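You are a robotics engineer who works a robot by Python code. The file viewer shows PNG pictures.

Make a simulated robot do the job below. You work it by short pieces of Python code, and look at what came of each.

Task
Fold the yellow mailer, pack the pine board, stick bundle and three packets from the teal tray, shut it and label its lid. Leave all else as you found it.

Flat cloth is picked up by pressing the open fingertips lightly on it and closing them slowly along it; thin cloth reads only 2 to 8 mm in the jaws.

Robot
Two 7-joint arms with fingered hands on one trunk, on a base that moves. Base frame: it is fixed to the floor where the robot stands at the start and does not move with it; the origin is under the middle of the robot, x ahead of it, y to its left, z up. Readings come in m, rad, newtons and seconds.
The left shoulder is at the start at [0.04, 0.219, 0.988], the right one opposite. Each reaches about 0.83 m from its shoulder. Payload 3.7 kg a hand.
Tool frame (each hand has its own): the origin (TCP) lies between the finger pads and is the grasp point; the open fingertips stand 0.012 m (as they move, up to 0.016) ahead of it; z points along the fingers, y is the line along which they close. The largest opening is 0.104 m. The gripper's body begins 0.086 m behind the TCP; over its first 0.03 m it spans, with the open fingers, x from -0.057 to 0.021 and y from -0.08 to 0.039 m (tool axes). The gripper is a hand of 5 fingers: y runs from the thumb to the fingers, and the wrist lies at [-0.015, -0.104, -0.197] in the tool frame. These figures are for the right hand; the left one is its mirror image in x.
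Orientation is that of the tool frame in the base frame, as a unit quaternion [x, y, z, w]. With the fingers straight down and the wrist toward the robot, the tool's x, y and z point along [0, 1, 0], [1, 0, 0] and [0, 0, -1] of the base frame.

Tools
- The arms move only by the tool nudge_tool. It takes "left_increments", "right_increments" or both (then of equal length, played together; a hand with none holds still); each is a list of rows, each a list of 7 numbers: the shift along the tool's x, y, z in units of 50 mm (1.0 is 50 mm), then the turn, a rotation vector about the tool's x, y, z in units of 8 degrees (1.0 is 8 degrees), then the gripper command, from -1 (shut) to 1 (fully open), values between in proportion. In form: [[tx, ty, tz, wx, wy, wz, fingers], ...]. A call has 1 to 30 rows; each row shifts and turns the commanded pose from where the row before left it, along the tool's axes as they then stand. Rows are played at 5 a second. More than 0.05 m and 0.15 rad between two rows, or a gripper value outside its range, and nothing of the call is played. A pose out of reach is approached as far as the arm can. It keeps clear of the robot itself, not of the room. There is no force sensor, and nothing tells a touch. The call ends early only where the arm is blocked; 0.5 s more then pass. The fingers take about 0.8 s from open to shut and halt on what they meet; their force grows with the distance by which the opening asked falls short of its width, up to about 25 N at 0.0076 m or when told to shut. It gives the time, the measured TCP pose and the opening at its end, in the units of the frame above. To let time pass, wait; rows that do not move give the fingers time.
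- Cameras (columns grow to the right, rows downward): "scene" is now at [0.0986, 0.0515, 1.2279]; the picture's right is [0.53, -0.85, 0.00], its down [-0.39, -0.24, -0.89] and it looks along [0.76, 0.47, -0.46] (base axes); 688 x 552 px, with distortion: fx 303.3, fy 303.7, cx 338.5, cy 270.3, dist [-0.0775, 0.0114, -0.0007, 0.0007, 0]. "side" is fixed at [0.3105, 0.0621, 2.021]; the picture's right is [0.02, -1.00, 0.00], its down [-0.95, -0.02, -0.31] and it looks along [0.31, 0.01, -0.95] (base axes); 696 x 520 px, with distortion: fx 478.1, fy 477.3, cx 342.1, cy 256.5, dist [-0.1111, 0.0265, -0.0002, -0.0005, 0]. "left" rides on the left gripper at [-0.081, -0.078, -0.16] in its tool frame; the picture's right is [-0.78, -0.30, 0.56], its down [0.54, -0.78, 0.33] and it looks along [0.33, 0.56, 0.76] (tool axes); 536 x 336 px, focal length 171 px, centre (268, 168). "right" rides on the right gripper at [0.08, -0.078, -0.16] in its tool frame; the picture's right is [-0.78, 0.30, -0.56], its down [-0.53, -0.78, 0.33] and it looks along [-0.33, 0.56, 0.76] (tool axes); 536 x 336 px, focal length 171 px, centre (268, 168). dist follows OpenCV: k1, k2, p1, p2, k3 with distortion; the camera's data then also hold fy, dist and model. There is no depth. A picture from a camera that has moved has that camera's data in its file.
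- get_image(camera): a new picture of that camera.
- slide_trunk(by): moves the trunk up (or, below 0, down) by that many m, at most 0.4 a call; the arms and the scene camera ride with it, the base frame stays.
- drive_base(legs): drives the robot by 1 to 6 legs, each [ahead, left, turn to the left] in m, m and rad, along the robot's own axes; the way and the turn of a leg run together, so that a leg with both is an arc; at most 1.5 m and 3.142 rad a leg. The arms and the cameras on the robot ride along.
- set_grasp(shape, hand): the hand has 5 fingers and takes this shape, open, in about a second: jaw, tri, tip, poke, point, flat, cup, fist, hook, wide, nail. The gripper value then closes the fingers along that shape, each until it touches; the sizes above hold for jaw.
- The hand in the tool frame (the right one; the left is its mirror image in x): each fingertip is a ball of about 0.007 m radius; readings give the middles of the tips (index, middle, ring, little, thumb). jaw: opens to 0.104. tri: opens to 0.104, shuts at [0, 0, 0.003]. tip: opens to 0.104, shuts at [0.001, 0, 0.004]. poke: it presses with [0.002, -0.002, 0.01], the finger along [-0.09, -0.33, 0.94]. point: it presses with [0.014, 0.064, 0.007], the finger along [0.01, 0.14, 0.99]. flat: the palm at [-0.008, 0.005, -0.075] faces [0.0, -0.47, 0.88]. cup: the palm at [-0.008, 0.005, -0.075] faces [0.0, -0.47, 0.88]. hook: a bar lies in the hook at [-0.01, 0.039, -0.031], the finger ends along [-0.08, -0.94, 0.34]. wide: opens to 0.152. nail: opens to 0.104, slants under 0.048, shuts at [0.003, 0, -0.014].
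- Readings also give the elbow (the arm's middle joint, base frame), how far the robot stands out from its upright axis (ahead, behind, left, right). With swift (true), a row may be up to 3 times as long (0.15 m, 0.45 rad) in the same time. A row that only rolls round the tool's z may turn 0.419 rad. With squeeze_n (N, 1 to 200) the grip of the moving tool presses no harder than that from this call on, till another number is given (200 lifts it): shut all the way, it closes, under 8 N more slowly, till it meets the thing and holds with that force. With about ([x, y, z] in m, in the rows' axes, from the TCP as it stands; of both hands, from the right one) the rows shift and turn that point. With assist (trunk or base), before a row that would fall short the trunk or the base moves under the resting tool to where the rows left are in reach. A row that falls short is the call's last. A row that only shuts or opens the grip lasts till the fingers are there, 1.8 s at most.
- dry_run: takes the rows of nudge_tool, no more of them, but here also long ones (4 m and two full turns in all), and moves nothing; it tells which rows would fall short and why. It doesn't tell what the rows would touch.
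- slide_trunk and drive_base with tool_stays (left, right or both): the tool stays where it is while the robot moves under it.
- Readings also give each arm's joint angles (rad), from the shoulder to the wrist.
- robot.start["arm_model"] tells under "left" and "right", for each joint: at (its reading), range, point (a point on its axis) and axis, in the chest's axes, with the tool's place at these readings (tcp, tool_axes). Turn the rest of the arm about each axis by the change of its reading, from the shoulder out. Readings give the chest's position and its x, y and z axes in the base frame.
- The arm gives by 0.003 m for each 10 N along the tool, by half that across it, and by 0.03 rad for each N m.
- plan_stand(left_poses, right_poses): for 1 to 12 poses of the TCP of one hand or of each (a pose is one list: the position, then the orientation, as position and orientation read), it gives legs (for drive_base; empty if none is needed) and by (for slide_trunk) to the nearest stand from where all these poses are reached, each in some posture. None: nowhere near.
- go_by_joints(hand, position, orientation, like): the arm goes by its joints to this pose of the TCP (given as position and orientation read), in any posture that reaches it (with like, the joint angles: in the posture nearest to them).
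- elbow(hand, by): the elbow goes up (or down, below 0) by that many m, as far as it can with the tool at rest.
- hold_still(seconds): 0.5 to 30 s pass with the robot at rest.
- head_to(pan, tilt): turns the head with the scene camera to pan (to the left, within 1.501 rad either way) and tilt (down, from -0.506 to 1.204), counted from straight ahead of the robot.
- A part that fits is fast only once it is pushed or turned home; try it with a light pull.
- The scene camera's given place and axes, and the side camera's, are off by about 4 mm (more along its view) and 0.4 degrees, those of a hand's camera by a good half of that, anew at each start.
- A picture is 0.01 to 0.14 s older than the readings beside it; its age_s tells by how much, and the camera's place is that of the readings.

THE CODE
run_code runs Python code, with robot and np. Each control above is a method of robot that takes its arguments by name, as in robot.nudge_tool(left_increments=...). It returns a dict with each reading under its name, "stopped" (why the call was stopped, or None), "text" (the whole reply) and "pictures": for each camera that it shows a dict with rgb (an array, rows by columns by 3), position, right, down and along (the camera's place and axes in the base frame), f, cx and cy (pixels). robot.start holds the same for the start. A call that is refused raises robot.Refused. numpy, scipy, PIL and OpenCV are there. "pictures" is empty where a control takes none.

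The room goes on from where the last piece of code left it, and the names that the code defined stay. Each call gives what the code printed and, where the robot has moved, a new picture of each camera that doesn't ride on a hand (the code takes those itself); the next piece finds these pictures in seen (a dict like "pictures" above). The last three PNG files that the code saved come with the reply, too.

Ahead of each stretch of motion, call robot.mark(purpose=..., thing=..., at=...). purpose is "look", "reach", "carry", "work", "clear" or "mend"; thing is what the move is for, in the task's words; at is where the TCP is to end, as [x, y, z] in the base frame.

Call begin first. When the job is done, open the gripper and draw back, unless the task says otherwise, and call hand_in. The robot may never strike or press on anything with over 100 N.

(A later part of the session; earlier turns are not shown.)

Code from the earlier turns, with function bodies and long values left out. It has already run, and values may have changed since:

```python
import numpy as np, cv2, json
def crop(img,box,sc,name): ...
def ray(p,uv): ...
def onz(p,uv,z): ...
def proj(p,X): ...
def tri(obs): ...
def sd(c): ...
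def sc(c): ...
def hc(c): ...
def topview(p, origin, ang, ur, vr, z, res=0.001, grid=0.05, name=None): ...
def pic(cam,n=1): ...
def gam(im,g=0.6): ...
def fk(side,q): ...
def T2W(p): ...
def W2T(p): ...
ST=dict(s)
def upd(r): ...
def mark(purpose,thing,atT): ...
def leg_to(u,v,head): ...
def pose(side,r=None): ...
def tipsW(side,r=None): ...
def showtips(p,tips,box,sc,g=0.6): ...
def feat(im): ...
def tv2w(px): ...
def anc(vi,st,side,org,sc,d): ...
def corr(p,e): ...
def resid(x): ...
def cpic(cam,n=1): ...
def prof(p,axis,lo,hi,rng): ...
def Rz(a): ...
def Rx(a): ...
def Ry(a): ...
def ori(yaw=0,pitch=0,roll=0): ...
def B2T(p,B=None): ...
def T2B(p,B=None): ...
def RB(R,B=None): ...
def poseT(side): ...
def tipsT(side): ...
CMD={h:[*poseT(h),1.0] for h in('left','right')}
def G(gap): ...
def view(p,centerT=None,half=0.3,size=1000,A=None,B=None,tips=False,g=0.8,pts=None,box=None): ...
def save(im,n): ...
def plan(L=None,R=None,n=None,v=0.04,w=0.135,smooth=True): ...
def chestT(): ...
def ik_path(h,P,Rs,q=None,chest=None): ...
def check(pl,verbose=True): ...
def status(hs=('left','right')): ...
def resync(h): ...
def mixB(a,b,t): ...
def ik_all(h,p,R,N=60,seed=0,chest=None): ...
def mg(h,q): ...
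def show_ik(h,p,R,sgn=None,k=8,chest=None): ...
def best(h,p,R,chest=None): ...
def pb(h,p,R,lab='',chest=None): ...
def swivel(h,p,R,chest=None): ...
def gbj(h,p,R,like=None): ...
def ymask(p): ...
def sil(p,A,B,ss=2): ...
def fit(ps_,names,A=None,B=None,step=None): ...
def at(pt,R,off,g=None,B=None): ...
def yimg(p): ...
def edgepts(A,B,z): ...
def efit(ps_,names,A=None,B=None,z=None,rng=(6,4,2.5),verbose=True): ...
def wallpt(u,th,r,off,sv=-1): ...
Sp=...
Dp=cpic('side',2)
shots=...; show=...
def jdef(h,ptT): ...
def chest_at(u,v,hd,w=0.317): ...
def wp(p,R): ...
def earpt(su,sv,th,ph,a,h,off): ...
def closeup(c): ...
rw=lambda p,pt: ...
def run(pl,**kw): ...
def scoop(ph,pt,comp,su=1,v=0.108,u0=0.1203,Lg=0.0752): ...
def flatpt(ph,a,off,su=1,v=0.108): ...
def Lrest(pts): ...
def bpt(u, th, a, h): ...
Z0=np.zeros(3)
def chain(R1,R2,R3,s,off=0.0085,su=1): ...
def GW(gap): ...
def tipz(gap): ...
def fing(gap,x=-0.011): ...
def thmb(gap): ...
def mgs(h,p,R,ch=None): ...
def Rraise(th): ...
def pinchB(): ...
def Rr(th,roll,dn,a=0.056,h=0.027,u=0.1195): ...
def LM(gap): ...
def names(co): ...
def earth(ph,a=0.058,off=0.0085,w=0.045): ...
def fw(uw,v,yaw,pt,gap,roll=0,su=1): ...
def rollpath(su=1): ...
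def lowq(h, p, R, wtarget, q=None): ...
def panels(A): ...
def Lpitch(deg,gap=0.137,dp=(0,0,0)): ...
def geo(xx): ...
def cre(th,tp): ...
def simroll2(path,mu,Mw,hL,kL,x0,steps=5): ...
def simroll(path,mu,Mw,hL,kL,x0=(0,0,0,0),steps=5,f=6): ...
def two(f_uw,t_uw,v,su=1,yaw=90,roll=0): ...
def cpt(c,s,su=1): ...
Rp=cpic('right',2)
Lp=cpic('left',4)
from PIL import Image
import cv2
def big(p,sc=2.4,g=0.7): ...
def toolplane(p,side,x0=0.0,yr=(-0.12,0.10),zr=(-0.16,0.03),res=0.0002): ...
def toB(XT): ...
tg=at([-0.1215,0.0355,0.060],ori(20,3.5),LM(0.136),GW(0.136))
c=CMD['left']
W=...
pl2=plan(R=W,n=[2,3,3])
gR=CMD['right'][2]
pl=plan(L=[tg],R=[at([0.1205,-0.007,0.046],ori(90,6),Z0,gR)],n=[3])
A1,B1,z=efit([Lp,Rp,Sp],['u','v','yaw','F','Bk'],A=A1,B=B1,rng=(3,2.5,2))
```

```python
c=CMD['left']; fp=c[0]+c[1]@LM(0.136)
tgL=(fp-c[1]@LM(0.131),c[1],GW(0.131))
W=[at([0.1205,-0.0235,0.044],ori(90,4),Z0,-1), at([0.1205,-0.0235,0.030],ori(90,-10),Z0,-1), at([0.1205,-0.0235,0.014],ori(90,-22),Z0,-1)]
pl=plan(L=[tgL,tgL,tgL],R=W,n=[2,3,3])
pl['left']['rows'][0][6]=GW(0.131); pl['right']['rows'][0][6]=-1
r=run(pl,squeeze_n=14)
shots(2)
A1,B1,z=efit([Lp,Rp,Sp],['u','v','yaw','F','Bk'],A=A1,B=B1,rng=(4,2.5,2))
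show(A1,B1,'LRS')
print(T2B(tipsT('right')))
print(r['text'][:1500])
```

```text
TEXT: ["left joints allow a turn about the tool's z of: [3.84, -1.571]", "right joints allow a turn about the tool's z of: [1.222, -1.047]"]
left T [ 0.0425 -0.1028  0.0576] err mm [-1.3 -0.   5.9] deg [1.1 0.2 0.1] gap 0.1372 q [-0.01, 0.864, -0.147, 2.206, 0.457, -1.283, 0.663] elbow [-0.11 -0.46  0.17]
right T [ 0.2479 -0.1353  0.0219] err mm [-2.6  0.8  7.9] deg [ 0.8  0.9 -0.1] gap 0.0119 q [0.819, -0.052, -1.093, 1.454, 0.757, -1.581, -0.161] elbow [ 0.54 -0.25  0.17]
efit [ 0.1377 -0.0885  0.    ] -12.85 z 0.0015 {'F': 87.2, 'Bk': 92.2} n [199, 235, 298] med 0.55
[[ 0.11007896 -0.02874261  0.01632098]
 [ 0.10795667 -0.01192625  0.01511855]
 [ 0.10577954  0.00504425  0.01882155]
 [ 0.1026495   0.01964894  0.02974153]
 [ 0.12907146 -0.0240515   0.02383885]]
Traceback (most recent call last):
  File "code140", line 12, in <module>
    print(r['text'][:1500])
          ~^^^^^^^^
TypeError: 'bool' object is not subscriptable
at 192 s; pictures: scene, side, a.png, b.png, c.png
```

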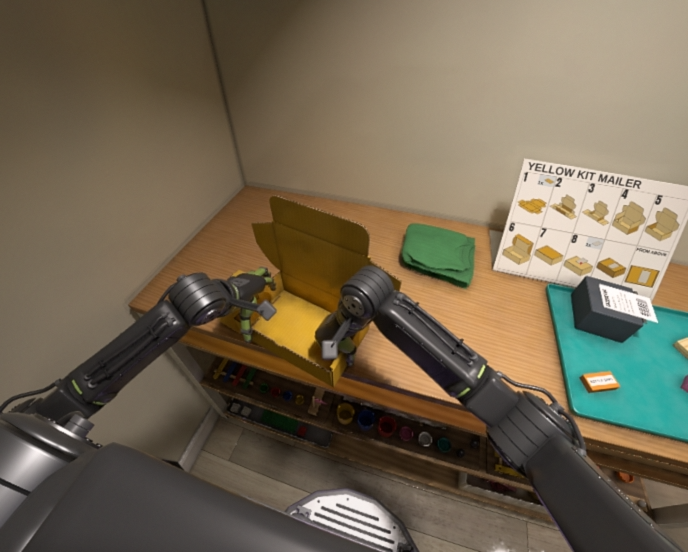

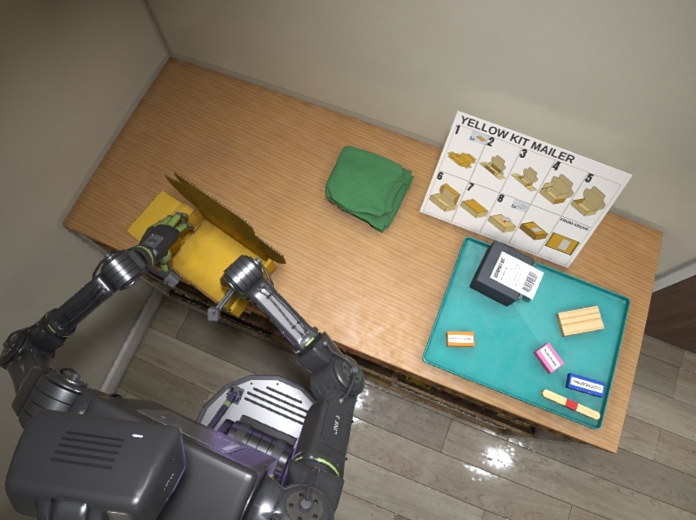

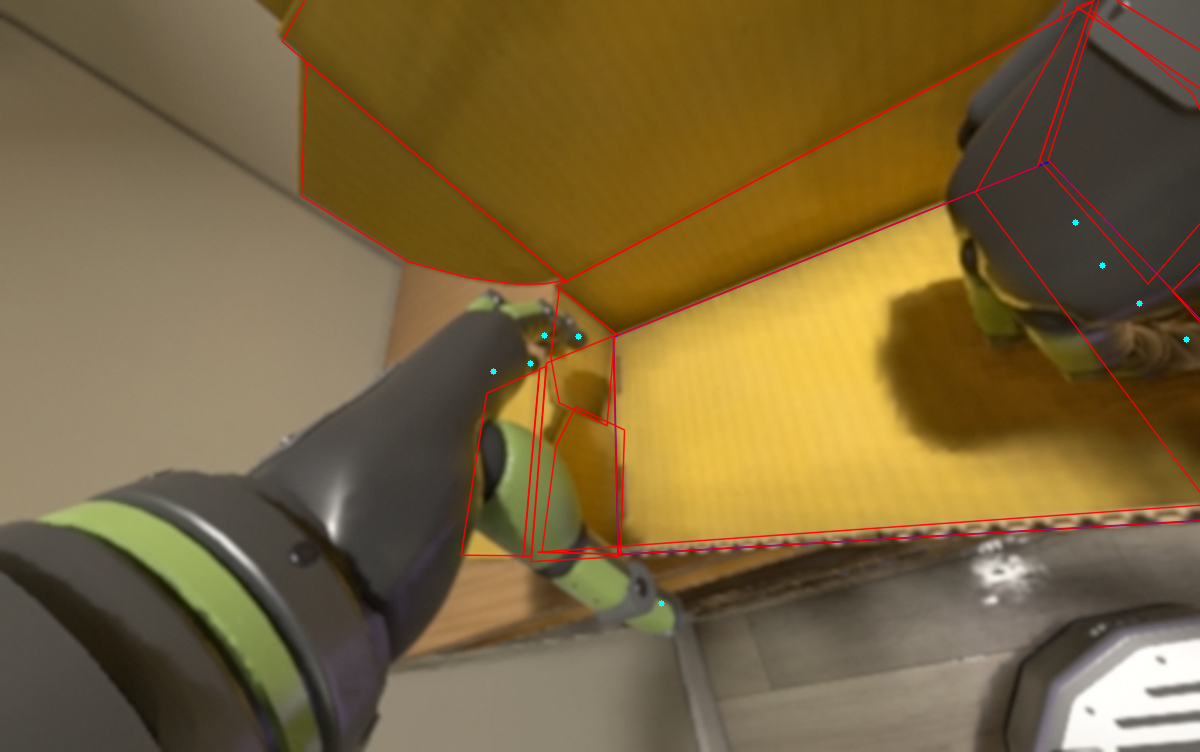

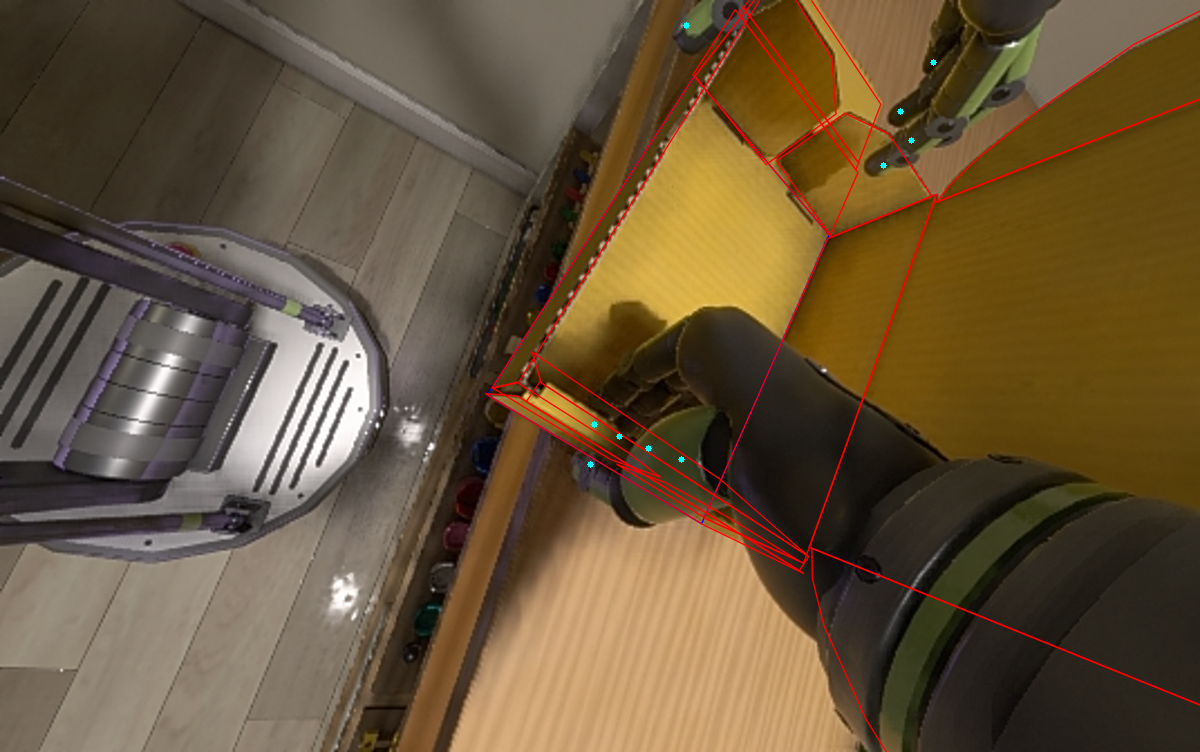

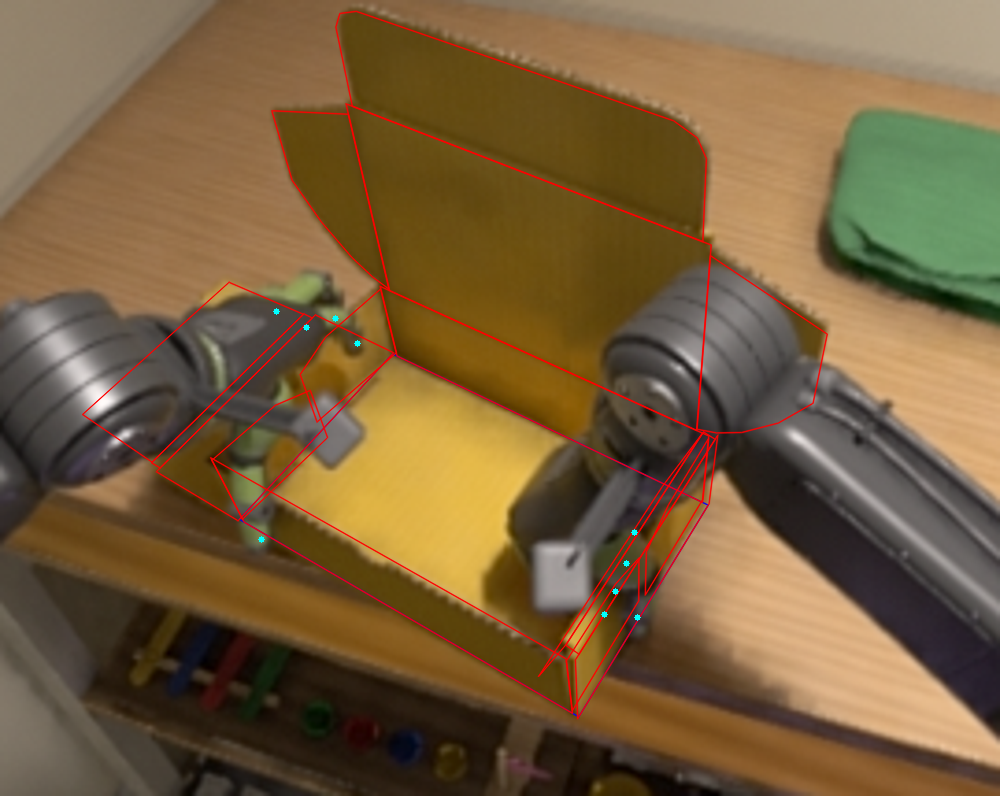

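```python
print(type(ST)); 
try: print(ST['text'])
except Exception as e: print(e, list(ST.keys()))
def zoom(p,box,sc,g=0.6):
    x0,y0,x1,y1=box
    im=(255*(p['rgb'][y0:y1,x0:x1].astype(float)/255)**g).astype(np.uint8)
    return cv2.resize(im,None,fx=sc,fy=sc,interpolation=cv2.INTER_CUBIC)
Rq=cpic('right',4); Lq=cpic('left',4)
Image.fromarray(zoom(Rq,(200,130,340,250),8)).save('a.png')
Image.fromarray(zoom(Lq,(400,80,536,250),6,0.5)).save('b.png')
```

```text
<class 'dict'>
clock: 0.0
left_position: [0.2943, 0.3767, 1.05]
left_orientation: [0.707, 0.708, -0.001, 0.0]
left_finger_gap: 0.1037
left_shape: jaw
left_fingertips: [[-0.0064, 0.0582, 0.0035], [0.0107, 0.059, 0.0037], [0.0284, 0.06, 0.0004], [0.0426, 0.0564, -0.0188], [0.0005, -0.059, 0.0023]]
left_joint angles: [0.735, 2.002, 0.051, 2.077, 2.014, -1.487, 0.476]
left_elbow: [-0.0338, 0.5071, 1.0985]
right_position: [0.4166, 0.0853, 1.0436]
right_orientation: [0.707, 0.707, 0.0, 0.0]
right_finger_gap: 0.1038
right_shape: jaw
right_fingertips: [[0.0061, 0.0576, 0.0031], [-0.0111, 0.0586, 0.0036], [-0.0278, 0.0591, -0.0002], [-0.0439, 0.0561, -0.0188], [0.0008, -0.0591, 0.0019]]
right_joint angles: [2.143, 0.049, -1.36, 1.52, -1.656, 1.773, -1.686]
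right_elbow: [0.3066, -0.2152, 1.1635]
trunk travel left (down, up): [-0.225, 0.246]
robot x, y, heading: [0.004, 0.0022, 0.005]
stands out: [0.493, 0.428, 0.586, 0.277]
chest position: [0.0, 0.0011, 0.9887]
chest axes: [[1.0, 0.0, 0.0], [0.0, 1.0, -0.0022], [0.0, 0.0022, 1.0]]
head pan, tilt: [0.557, 0.475]
at 192 s; pictures: a.png, b.png
```

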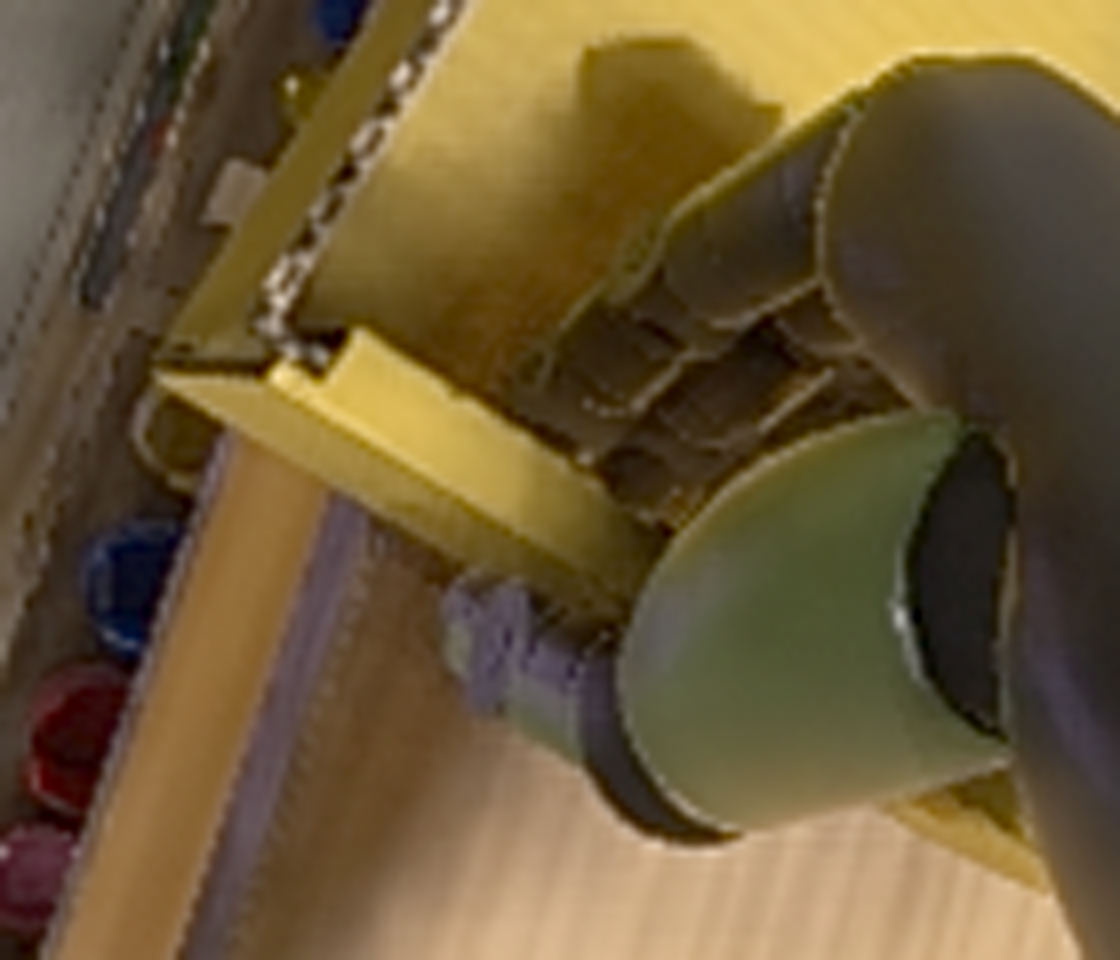

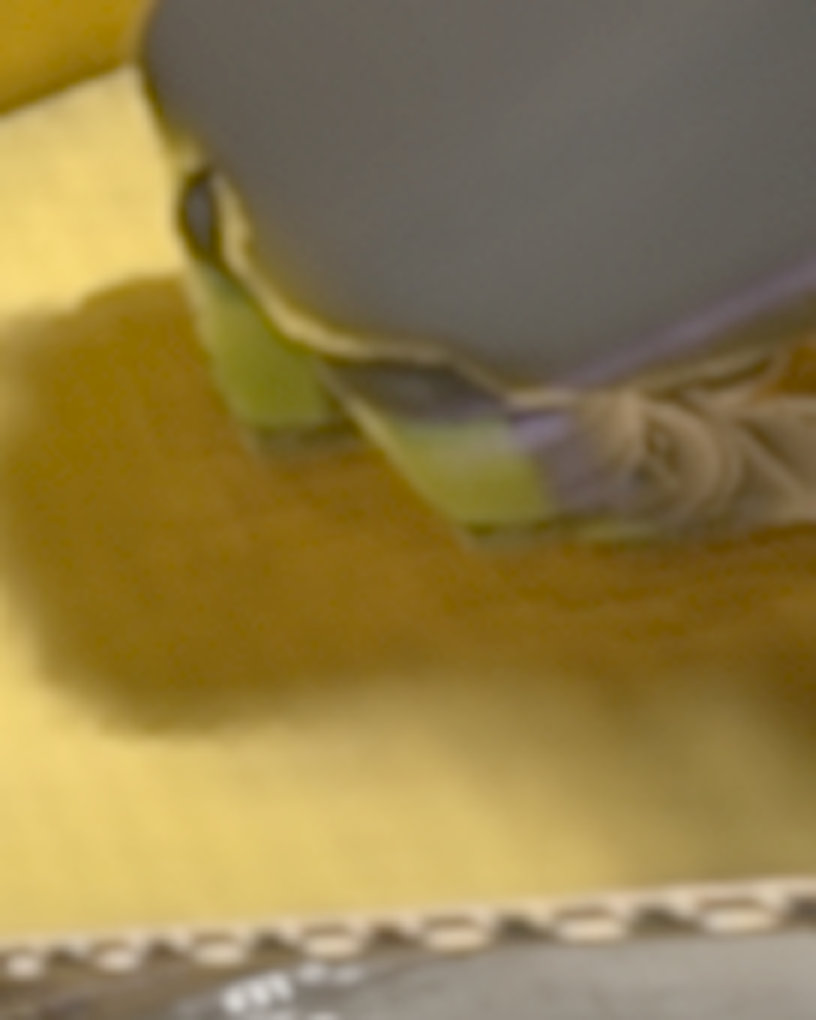

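```python
pl=plan(R=[at([0.1195,-0.0235,0.006],ori(90,-22),Z0,-1)]*2,n=[2,1])
run(pl,squeeze_n=25)
Rq=cpic('right',4)
Image.fromarray(zoom(Rq,(200,130,340,250),8)).save('a.png')
print(T2B(tipsT('right')))
```

```text
TEXT: ["right joints allow a turn about the tool's z of: [1.222, -1.047]"]
right T [ 0.2476 -0.1352  0.0179] err mm [-1.9  0.6 11.9] deg [1.  1.4 0.1] gap 0.0122 q [0.859, -0.037, -1.148, 1.447, 0.806, -1.534, -0.133] elbow [ 0.54 -0.24  0.18]
[[ 0.11042253 -0.0293597   0.01296609]
 [ 0.10860038 -0.01195194  0.01229541]
 [ 0.10925138  0.00380262  0.01615027]
 [ 0.10322534  0.01868172  0.02562125]
 [ 0.12873103 -0.0240243   0.01973013]]
at 193 s; pictures: scene, side, a.png
```

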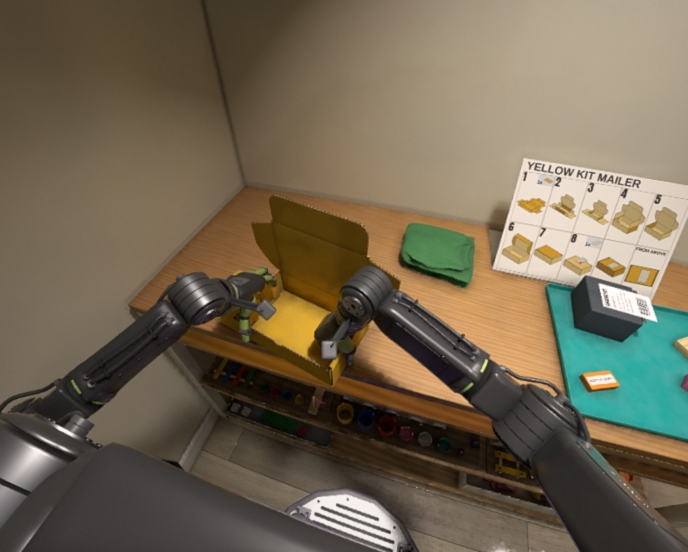

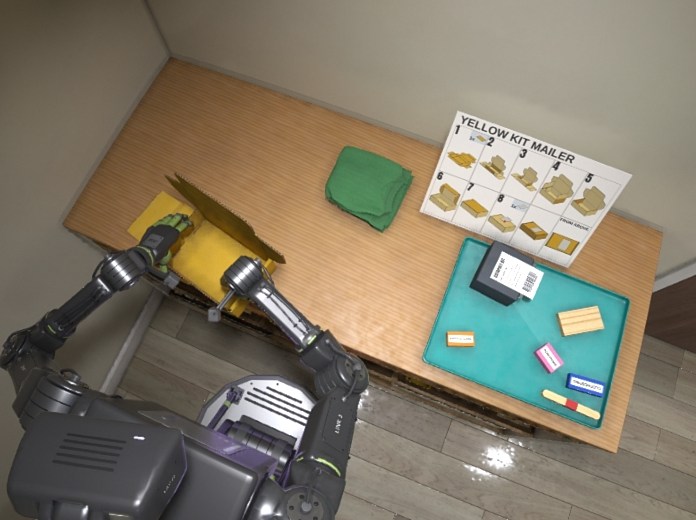

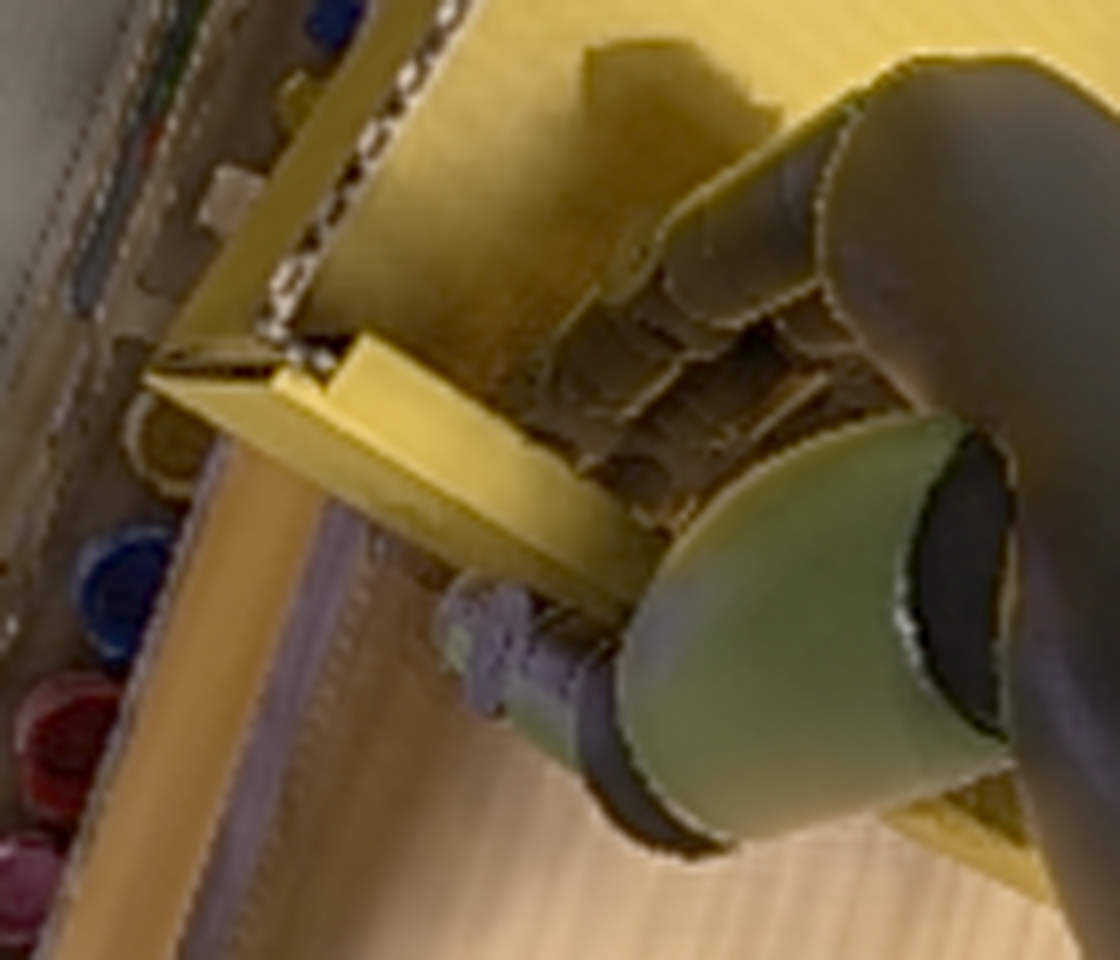

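```python
mark('clear','right inner wall of the mailer',B2T(np.array([0.116,-0.0235,0.046])))
W=[at([0.1185,-0.0235,0.012],ori(90,-22),Z0,GW(0.026)),at([0.1175,-0.0235,0.022],ori(90,-18),Z0,GW(0.027)),at([0.1160,-0.0235,0.046],ori(90,4),Z0,GW(0.028))]
pl=plan(R=W,n=[1,2,4])
for i in range(len(pl['right']['rows'])): pl['right']['rows'][i][6]=GW(0.028)
pl['right']['g'][1:]=GW(0.028)
run(pl,squeeze_n=200)
shots(3)
Image.fromarray(zoom(Rp,(180,110,360,260),6)).save('a.png')
Image.fromarray(zoom(Lp,(400,20,536,250),5,0.5)).save('b.png')
save(view(Dp,B2T(np.array([0.1,0,0.04])),0.15,900),'c.png')
print(T2B(tipsT('right')))
```

```text
TEXT: ["right joints allow a turn about the tool's z of: [1.396, -2.967]"]
right T [ 0.2498 -0.1351  0.0444] err mm [ 3.7 -0.  -1.6] deg [ 0.4 -0.1 -0.2] gap 0.0285 q [0.735, 0.215, -1.059, 1.752, 0.885, -1.187, -0.171] elbow [ 0.62 -0.27  0.15]
[[ 0.0970633  -0.02863331  0.042009  ]
 [ 0.09759099 -0.01113264  0.04181376]
 [ 0.09808648  0.00513715  0.0455203 ]
 [ 0.09684292  0.02003547  0.05885985]
 [ 0.14138132 -0.02233574  0.03907928]]
at 195 s; pictures: scene, side, a.png, b.png, c.png
```

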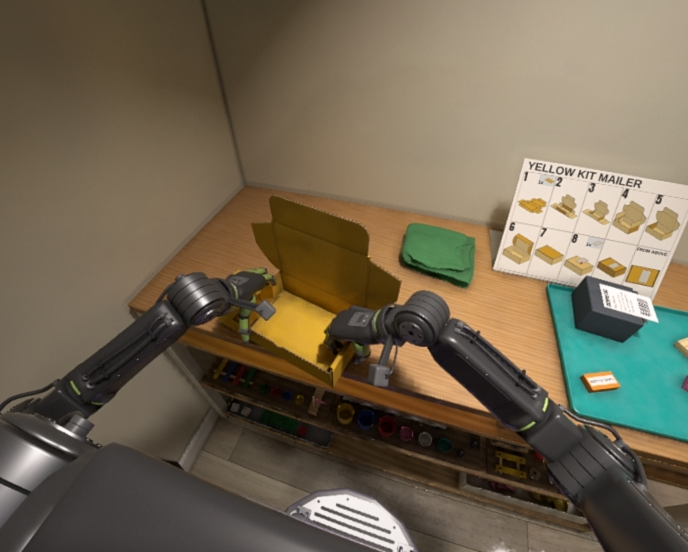

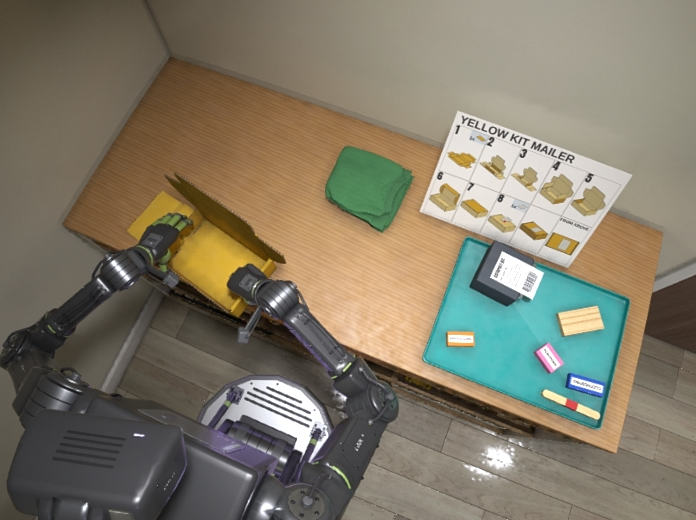

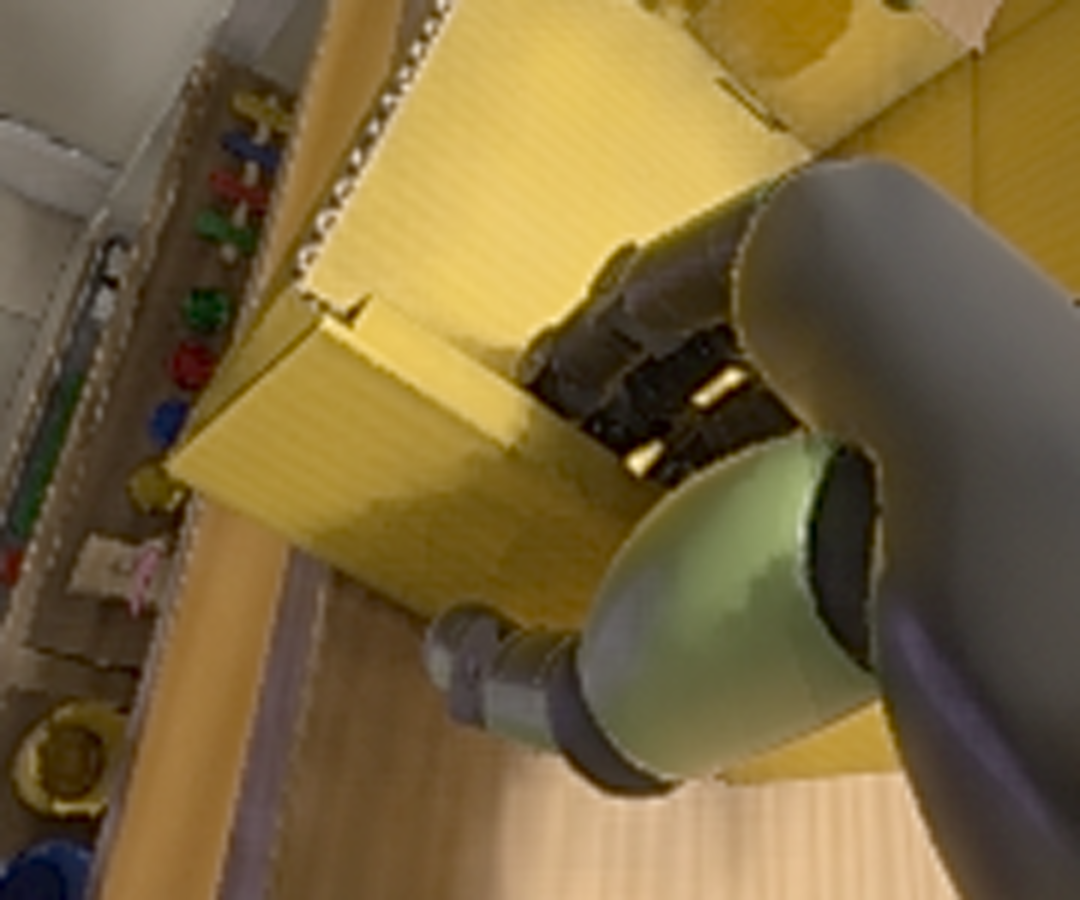

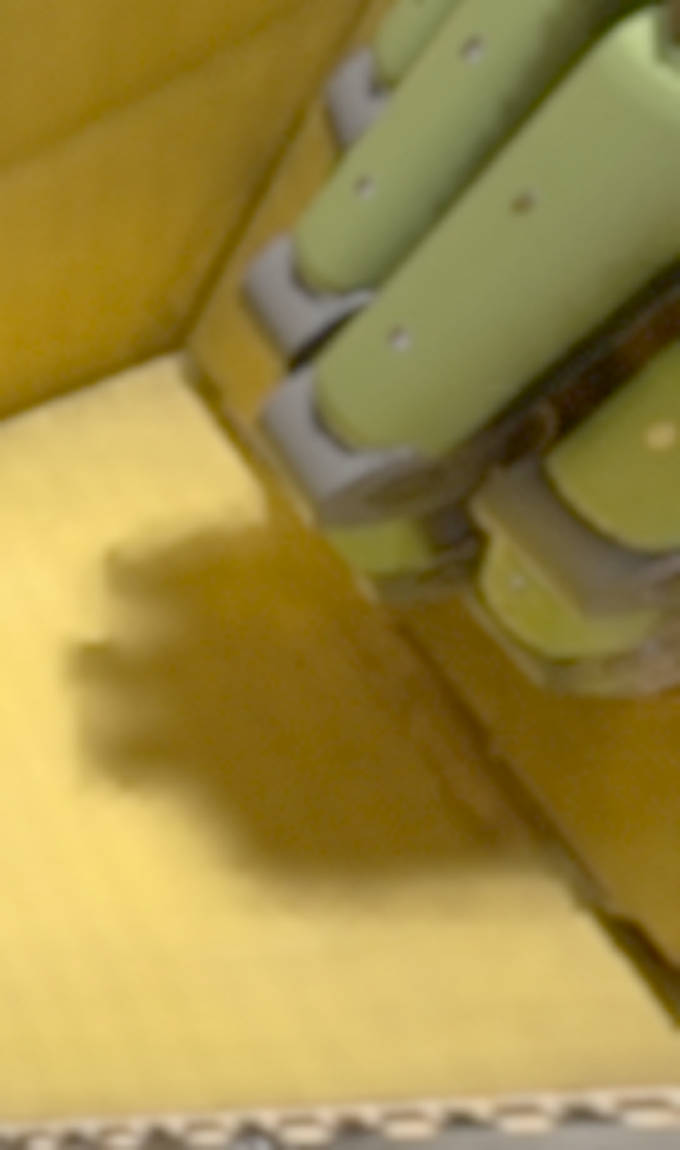

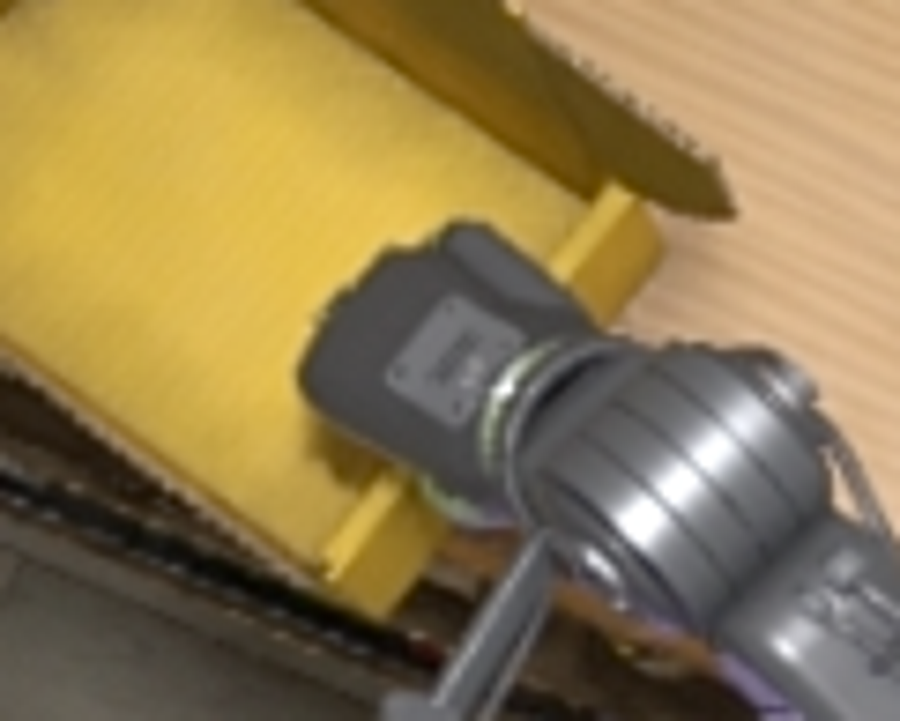

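```python
A1.update(R1=90,R2=90,R3=91)
A1,B1,z=efit([Lp,Rp,Sp],['u','v','yaw','F','Bk'],A=A1,B=B1,rng=(4,2.5,2))
BOX=dict(B1)
im=zoom(Lp,(400,20,536,250),5,0.5)
def mk(im,p,ptsB,box,sc,col=(255,0,0),line=True):
    uv=np.array(proj(p,T2W(np.array([B2T(np.array(q,float)) for q in ptsB]))))
    uv=((uv-np.array(box[:2])+0.5)*sc).astype(int)
    for i,q in enumerate(uv):
        cv2.circle(im,tuple(int(x) for x in q),3,col,-1)
        if line and i: cv2.line(im,tuple(int(x) for x in uv[i-1]),tuple(int(x) for x in q),col,1)
box=(400,20,536,250)
mk(im,Lp,[(0.116,v,0.003) for v in (-0.058,-0.025,0.025,0.058,0.077)],box,5)
mk(im,Lp,[(0.100,v,0.003) for v in (-0.058,-0.025,0.025,0.058,0.077)],box,5,(0,0,255))
Image.fromarray(im).save('a.png')
save(view(Rp,None,A=A1,B=B1,tips=True),'b.png')
```

```text
efit [ 0.1379 -0.0879  0.    ] -12.93 z 0.0015 {'F': 87.7, 'Bk': 92.4} n [217, 267, 319] med 0.63
at 195 s; pictures: a.png, b.png
```

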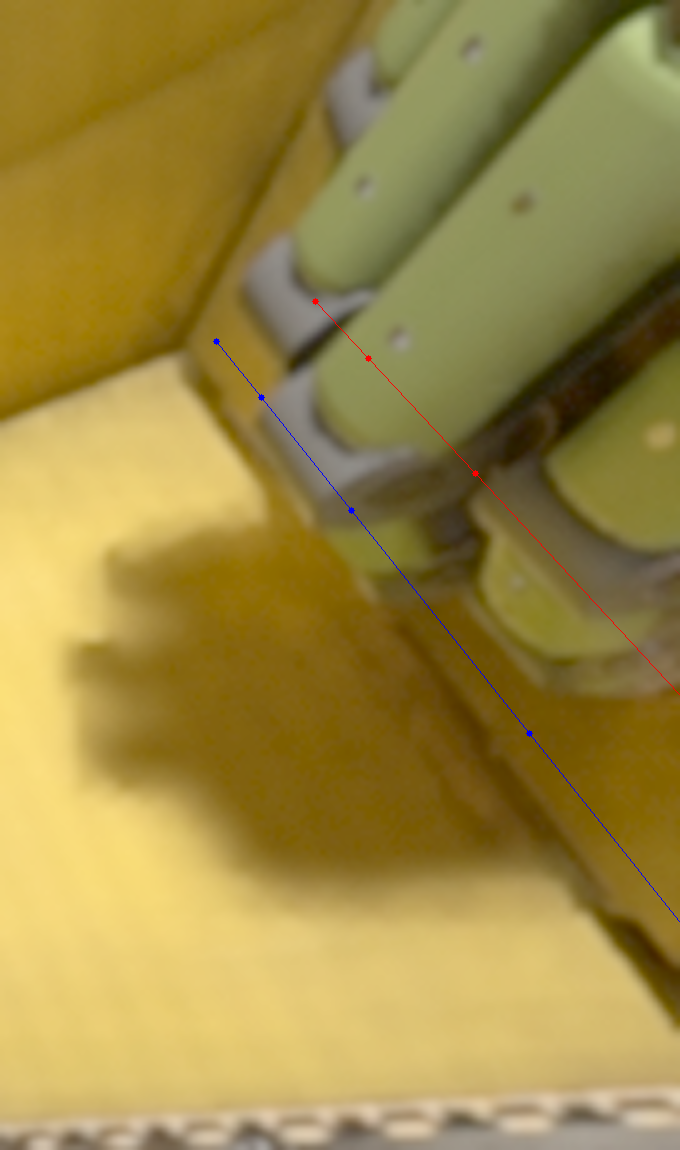

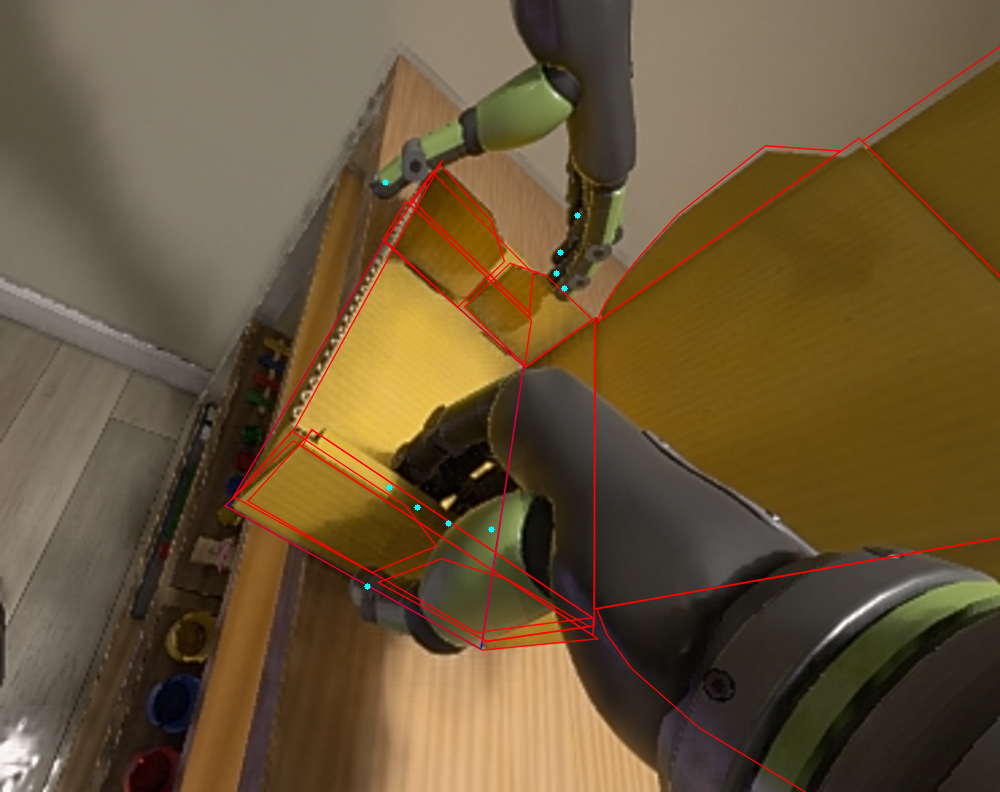

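```python
def gridz(p,box,sc,g=0.7,step=10):
    im=zoom(p,box,sc,g)
    for x in range((box[0]//step+1)*step,box[2],step):
        c=int((x-box[0]+0.5)*sc); cv2.line(im,(c,0),(c,8),(255,255,255),1); cv2.putText(im,str(x),(c-12,20),0,0.4,(255,255,255),1)
        for y in range((box[1]//step+1)*step,box[3],step):
            cv2.circle(im,(c,int((y-box[1]+0.5)*sc)),1,(255,0,0),-1)
    for y in range((box[1]//step+1)*step,box[3],step):
        r_=int((y-box[1]+0.5)*sc); cv2.putText(im,str(y),(2,r_+4),0,0.4,(255,255,255),1)
    return im
PL,RL=poseT('left')
c=T2W(PL+RL@np.array([-0.005,-0.035,-0.066]))
for nm,p,half,sc in (('a.png',Lp,55,8),('b.png',Rp,45,10),('c.png',Dp,25,16)):
    uv=np.array(proj(p,np.array([c])))[0]; print(uv)
    box=(max(0,int(uv[0])-half),max(0,int(uv[1])-half),int(uv[0])+half,int(uv[1])+half)
    Image.fromarray(gridz(p,box,sc)).save(nm)
```

```text
[241.96726194 223.16424098]
[308.34664004  46.14180915]
[165.85086606 256.38013245]
at 195 s; pictures: a.png, b.png, c.png
```

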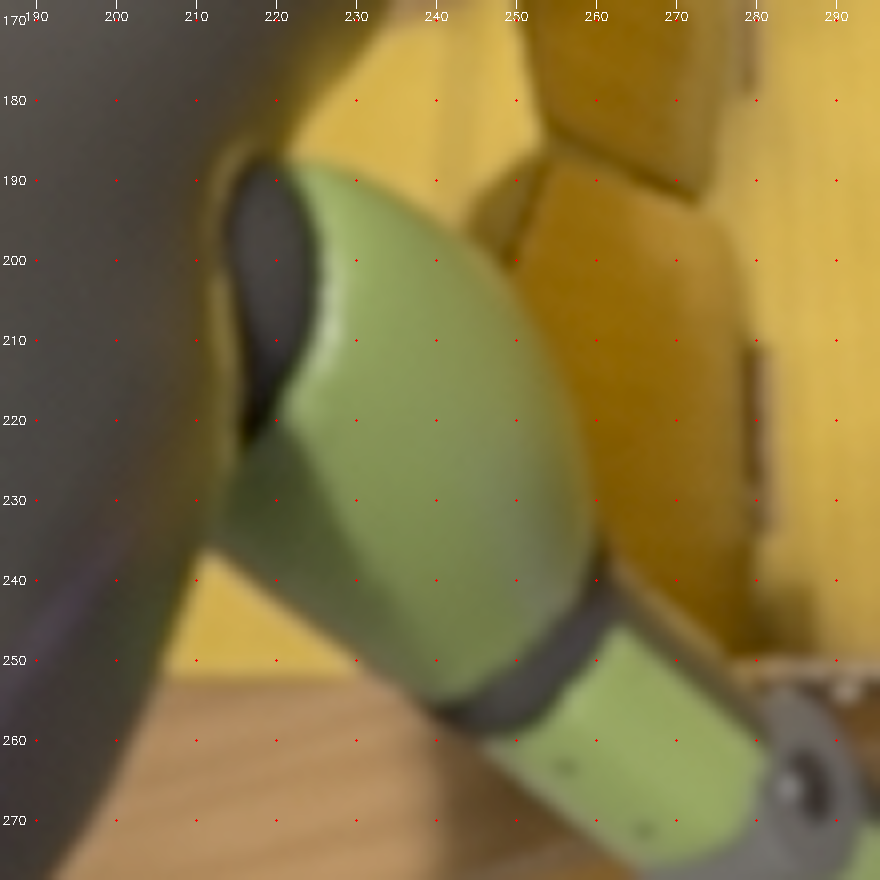

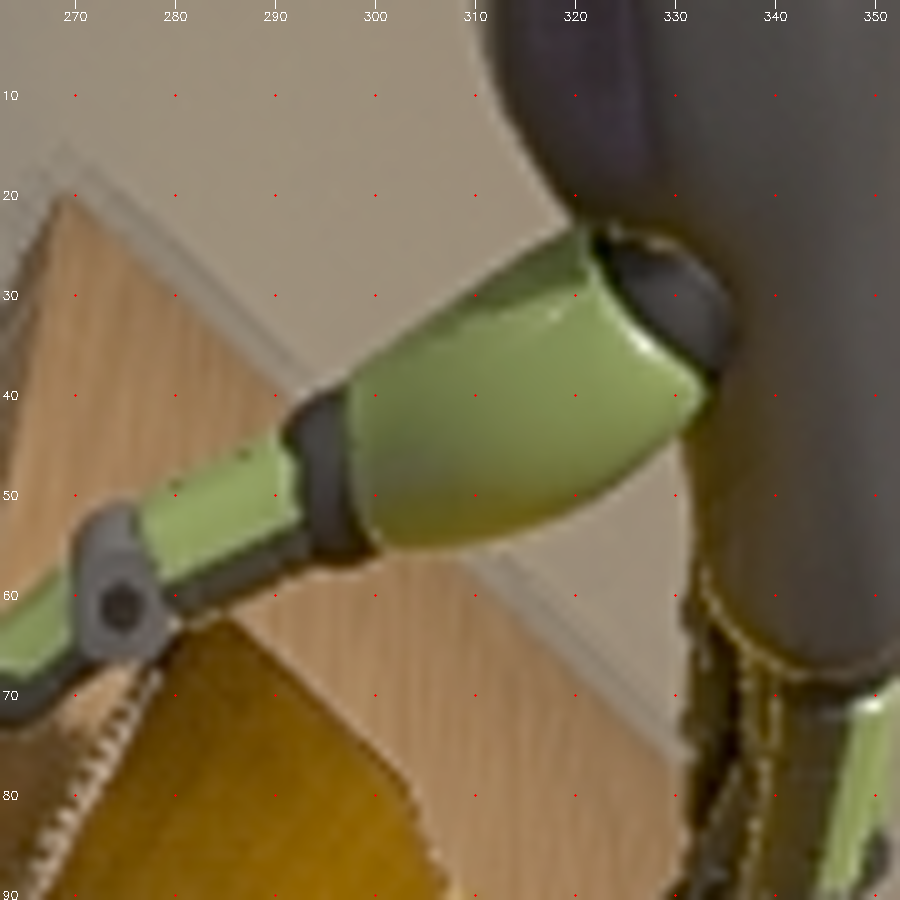

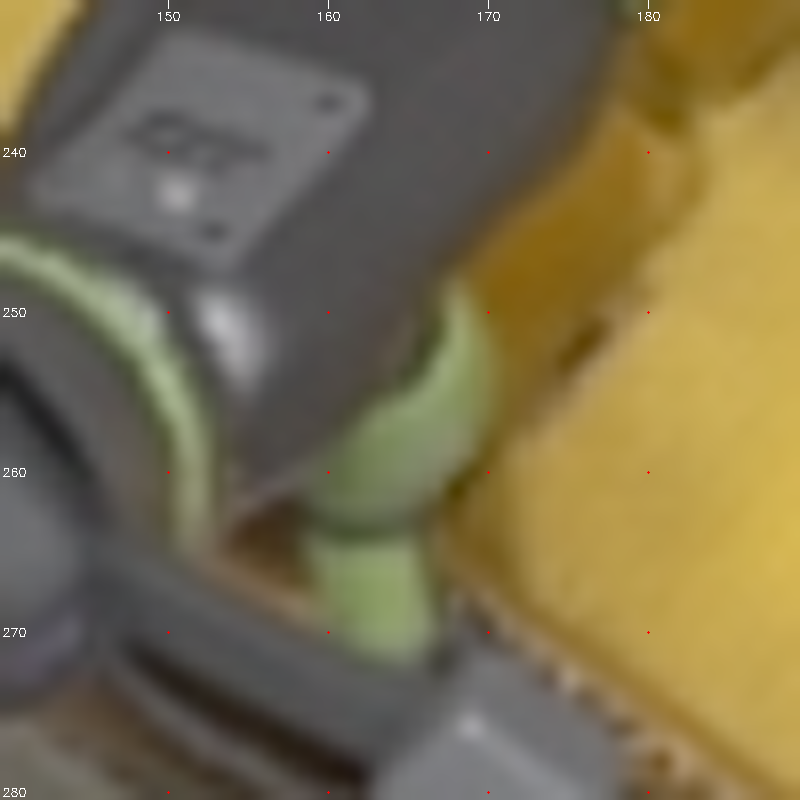

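```python
Image.fromarray(toolplane(Rp,'left',-0.003)).save('a.png')
print((tipsT('left')-PL)@RL)
print((W2T(np.array(Rp['position']))-PL)@RL)
```

```text
[[-6.20e-03  7.21e-02 -5.80e-03]
 [ 1.06e-02  7.07e-02 -3.00e-03]
 [ 2.86e-02  7.24e-02 -8.50e-03]
 [ 4.28e-02  7.00e-02 -2.98e-02]
 [ 1.00e-04 -7.25e-02 -6.20e-03]]
[-0.26569736 -0.14272005 -0.15375351]
at 195 s; pictures: a.png
```

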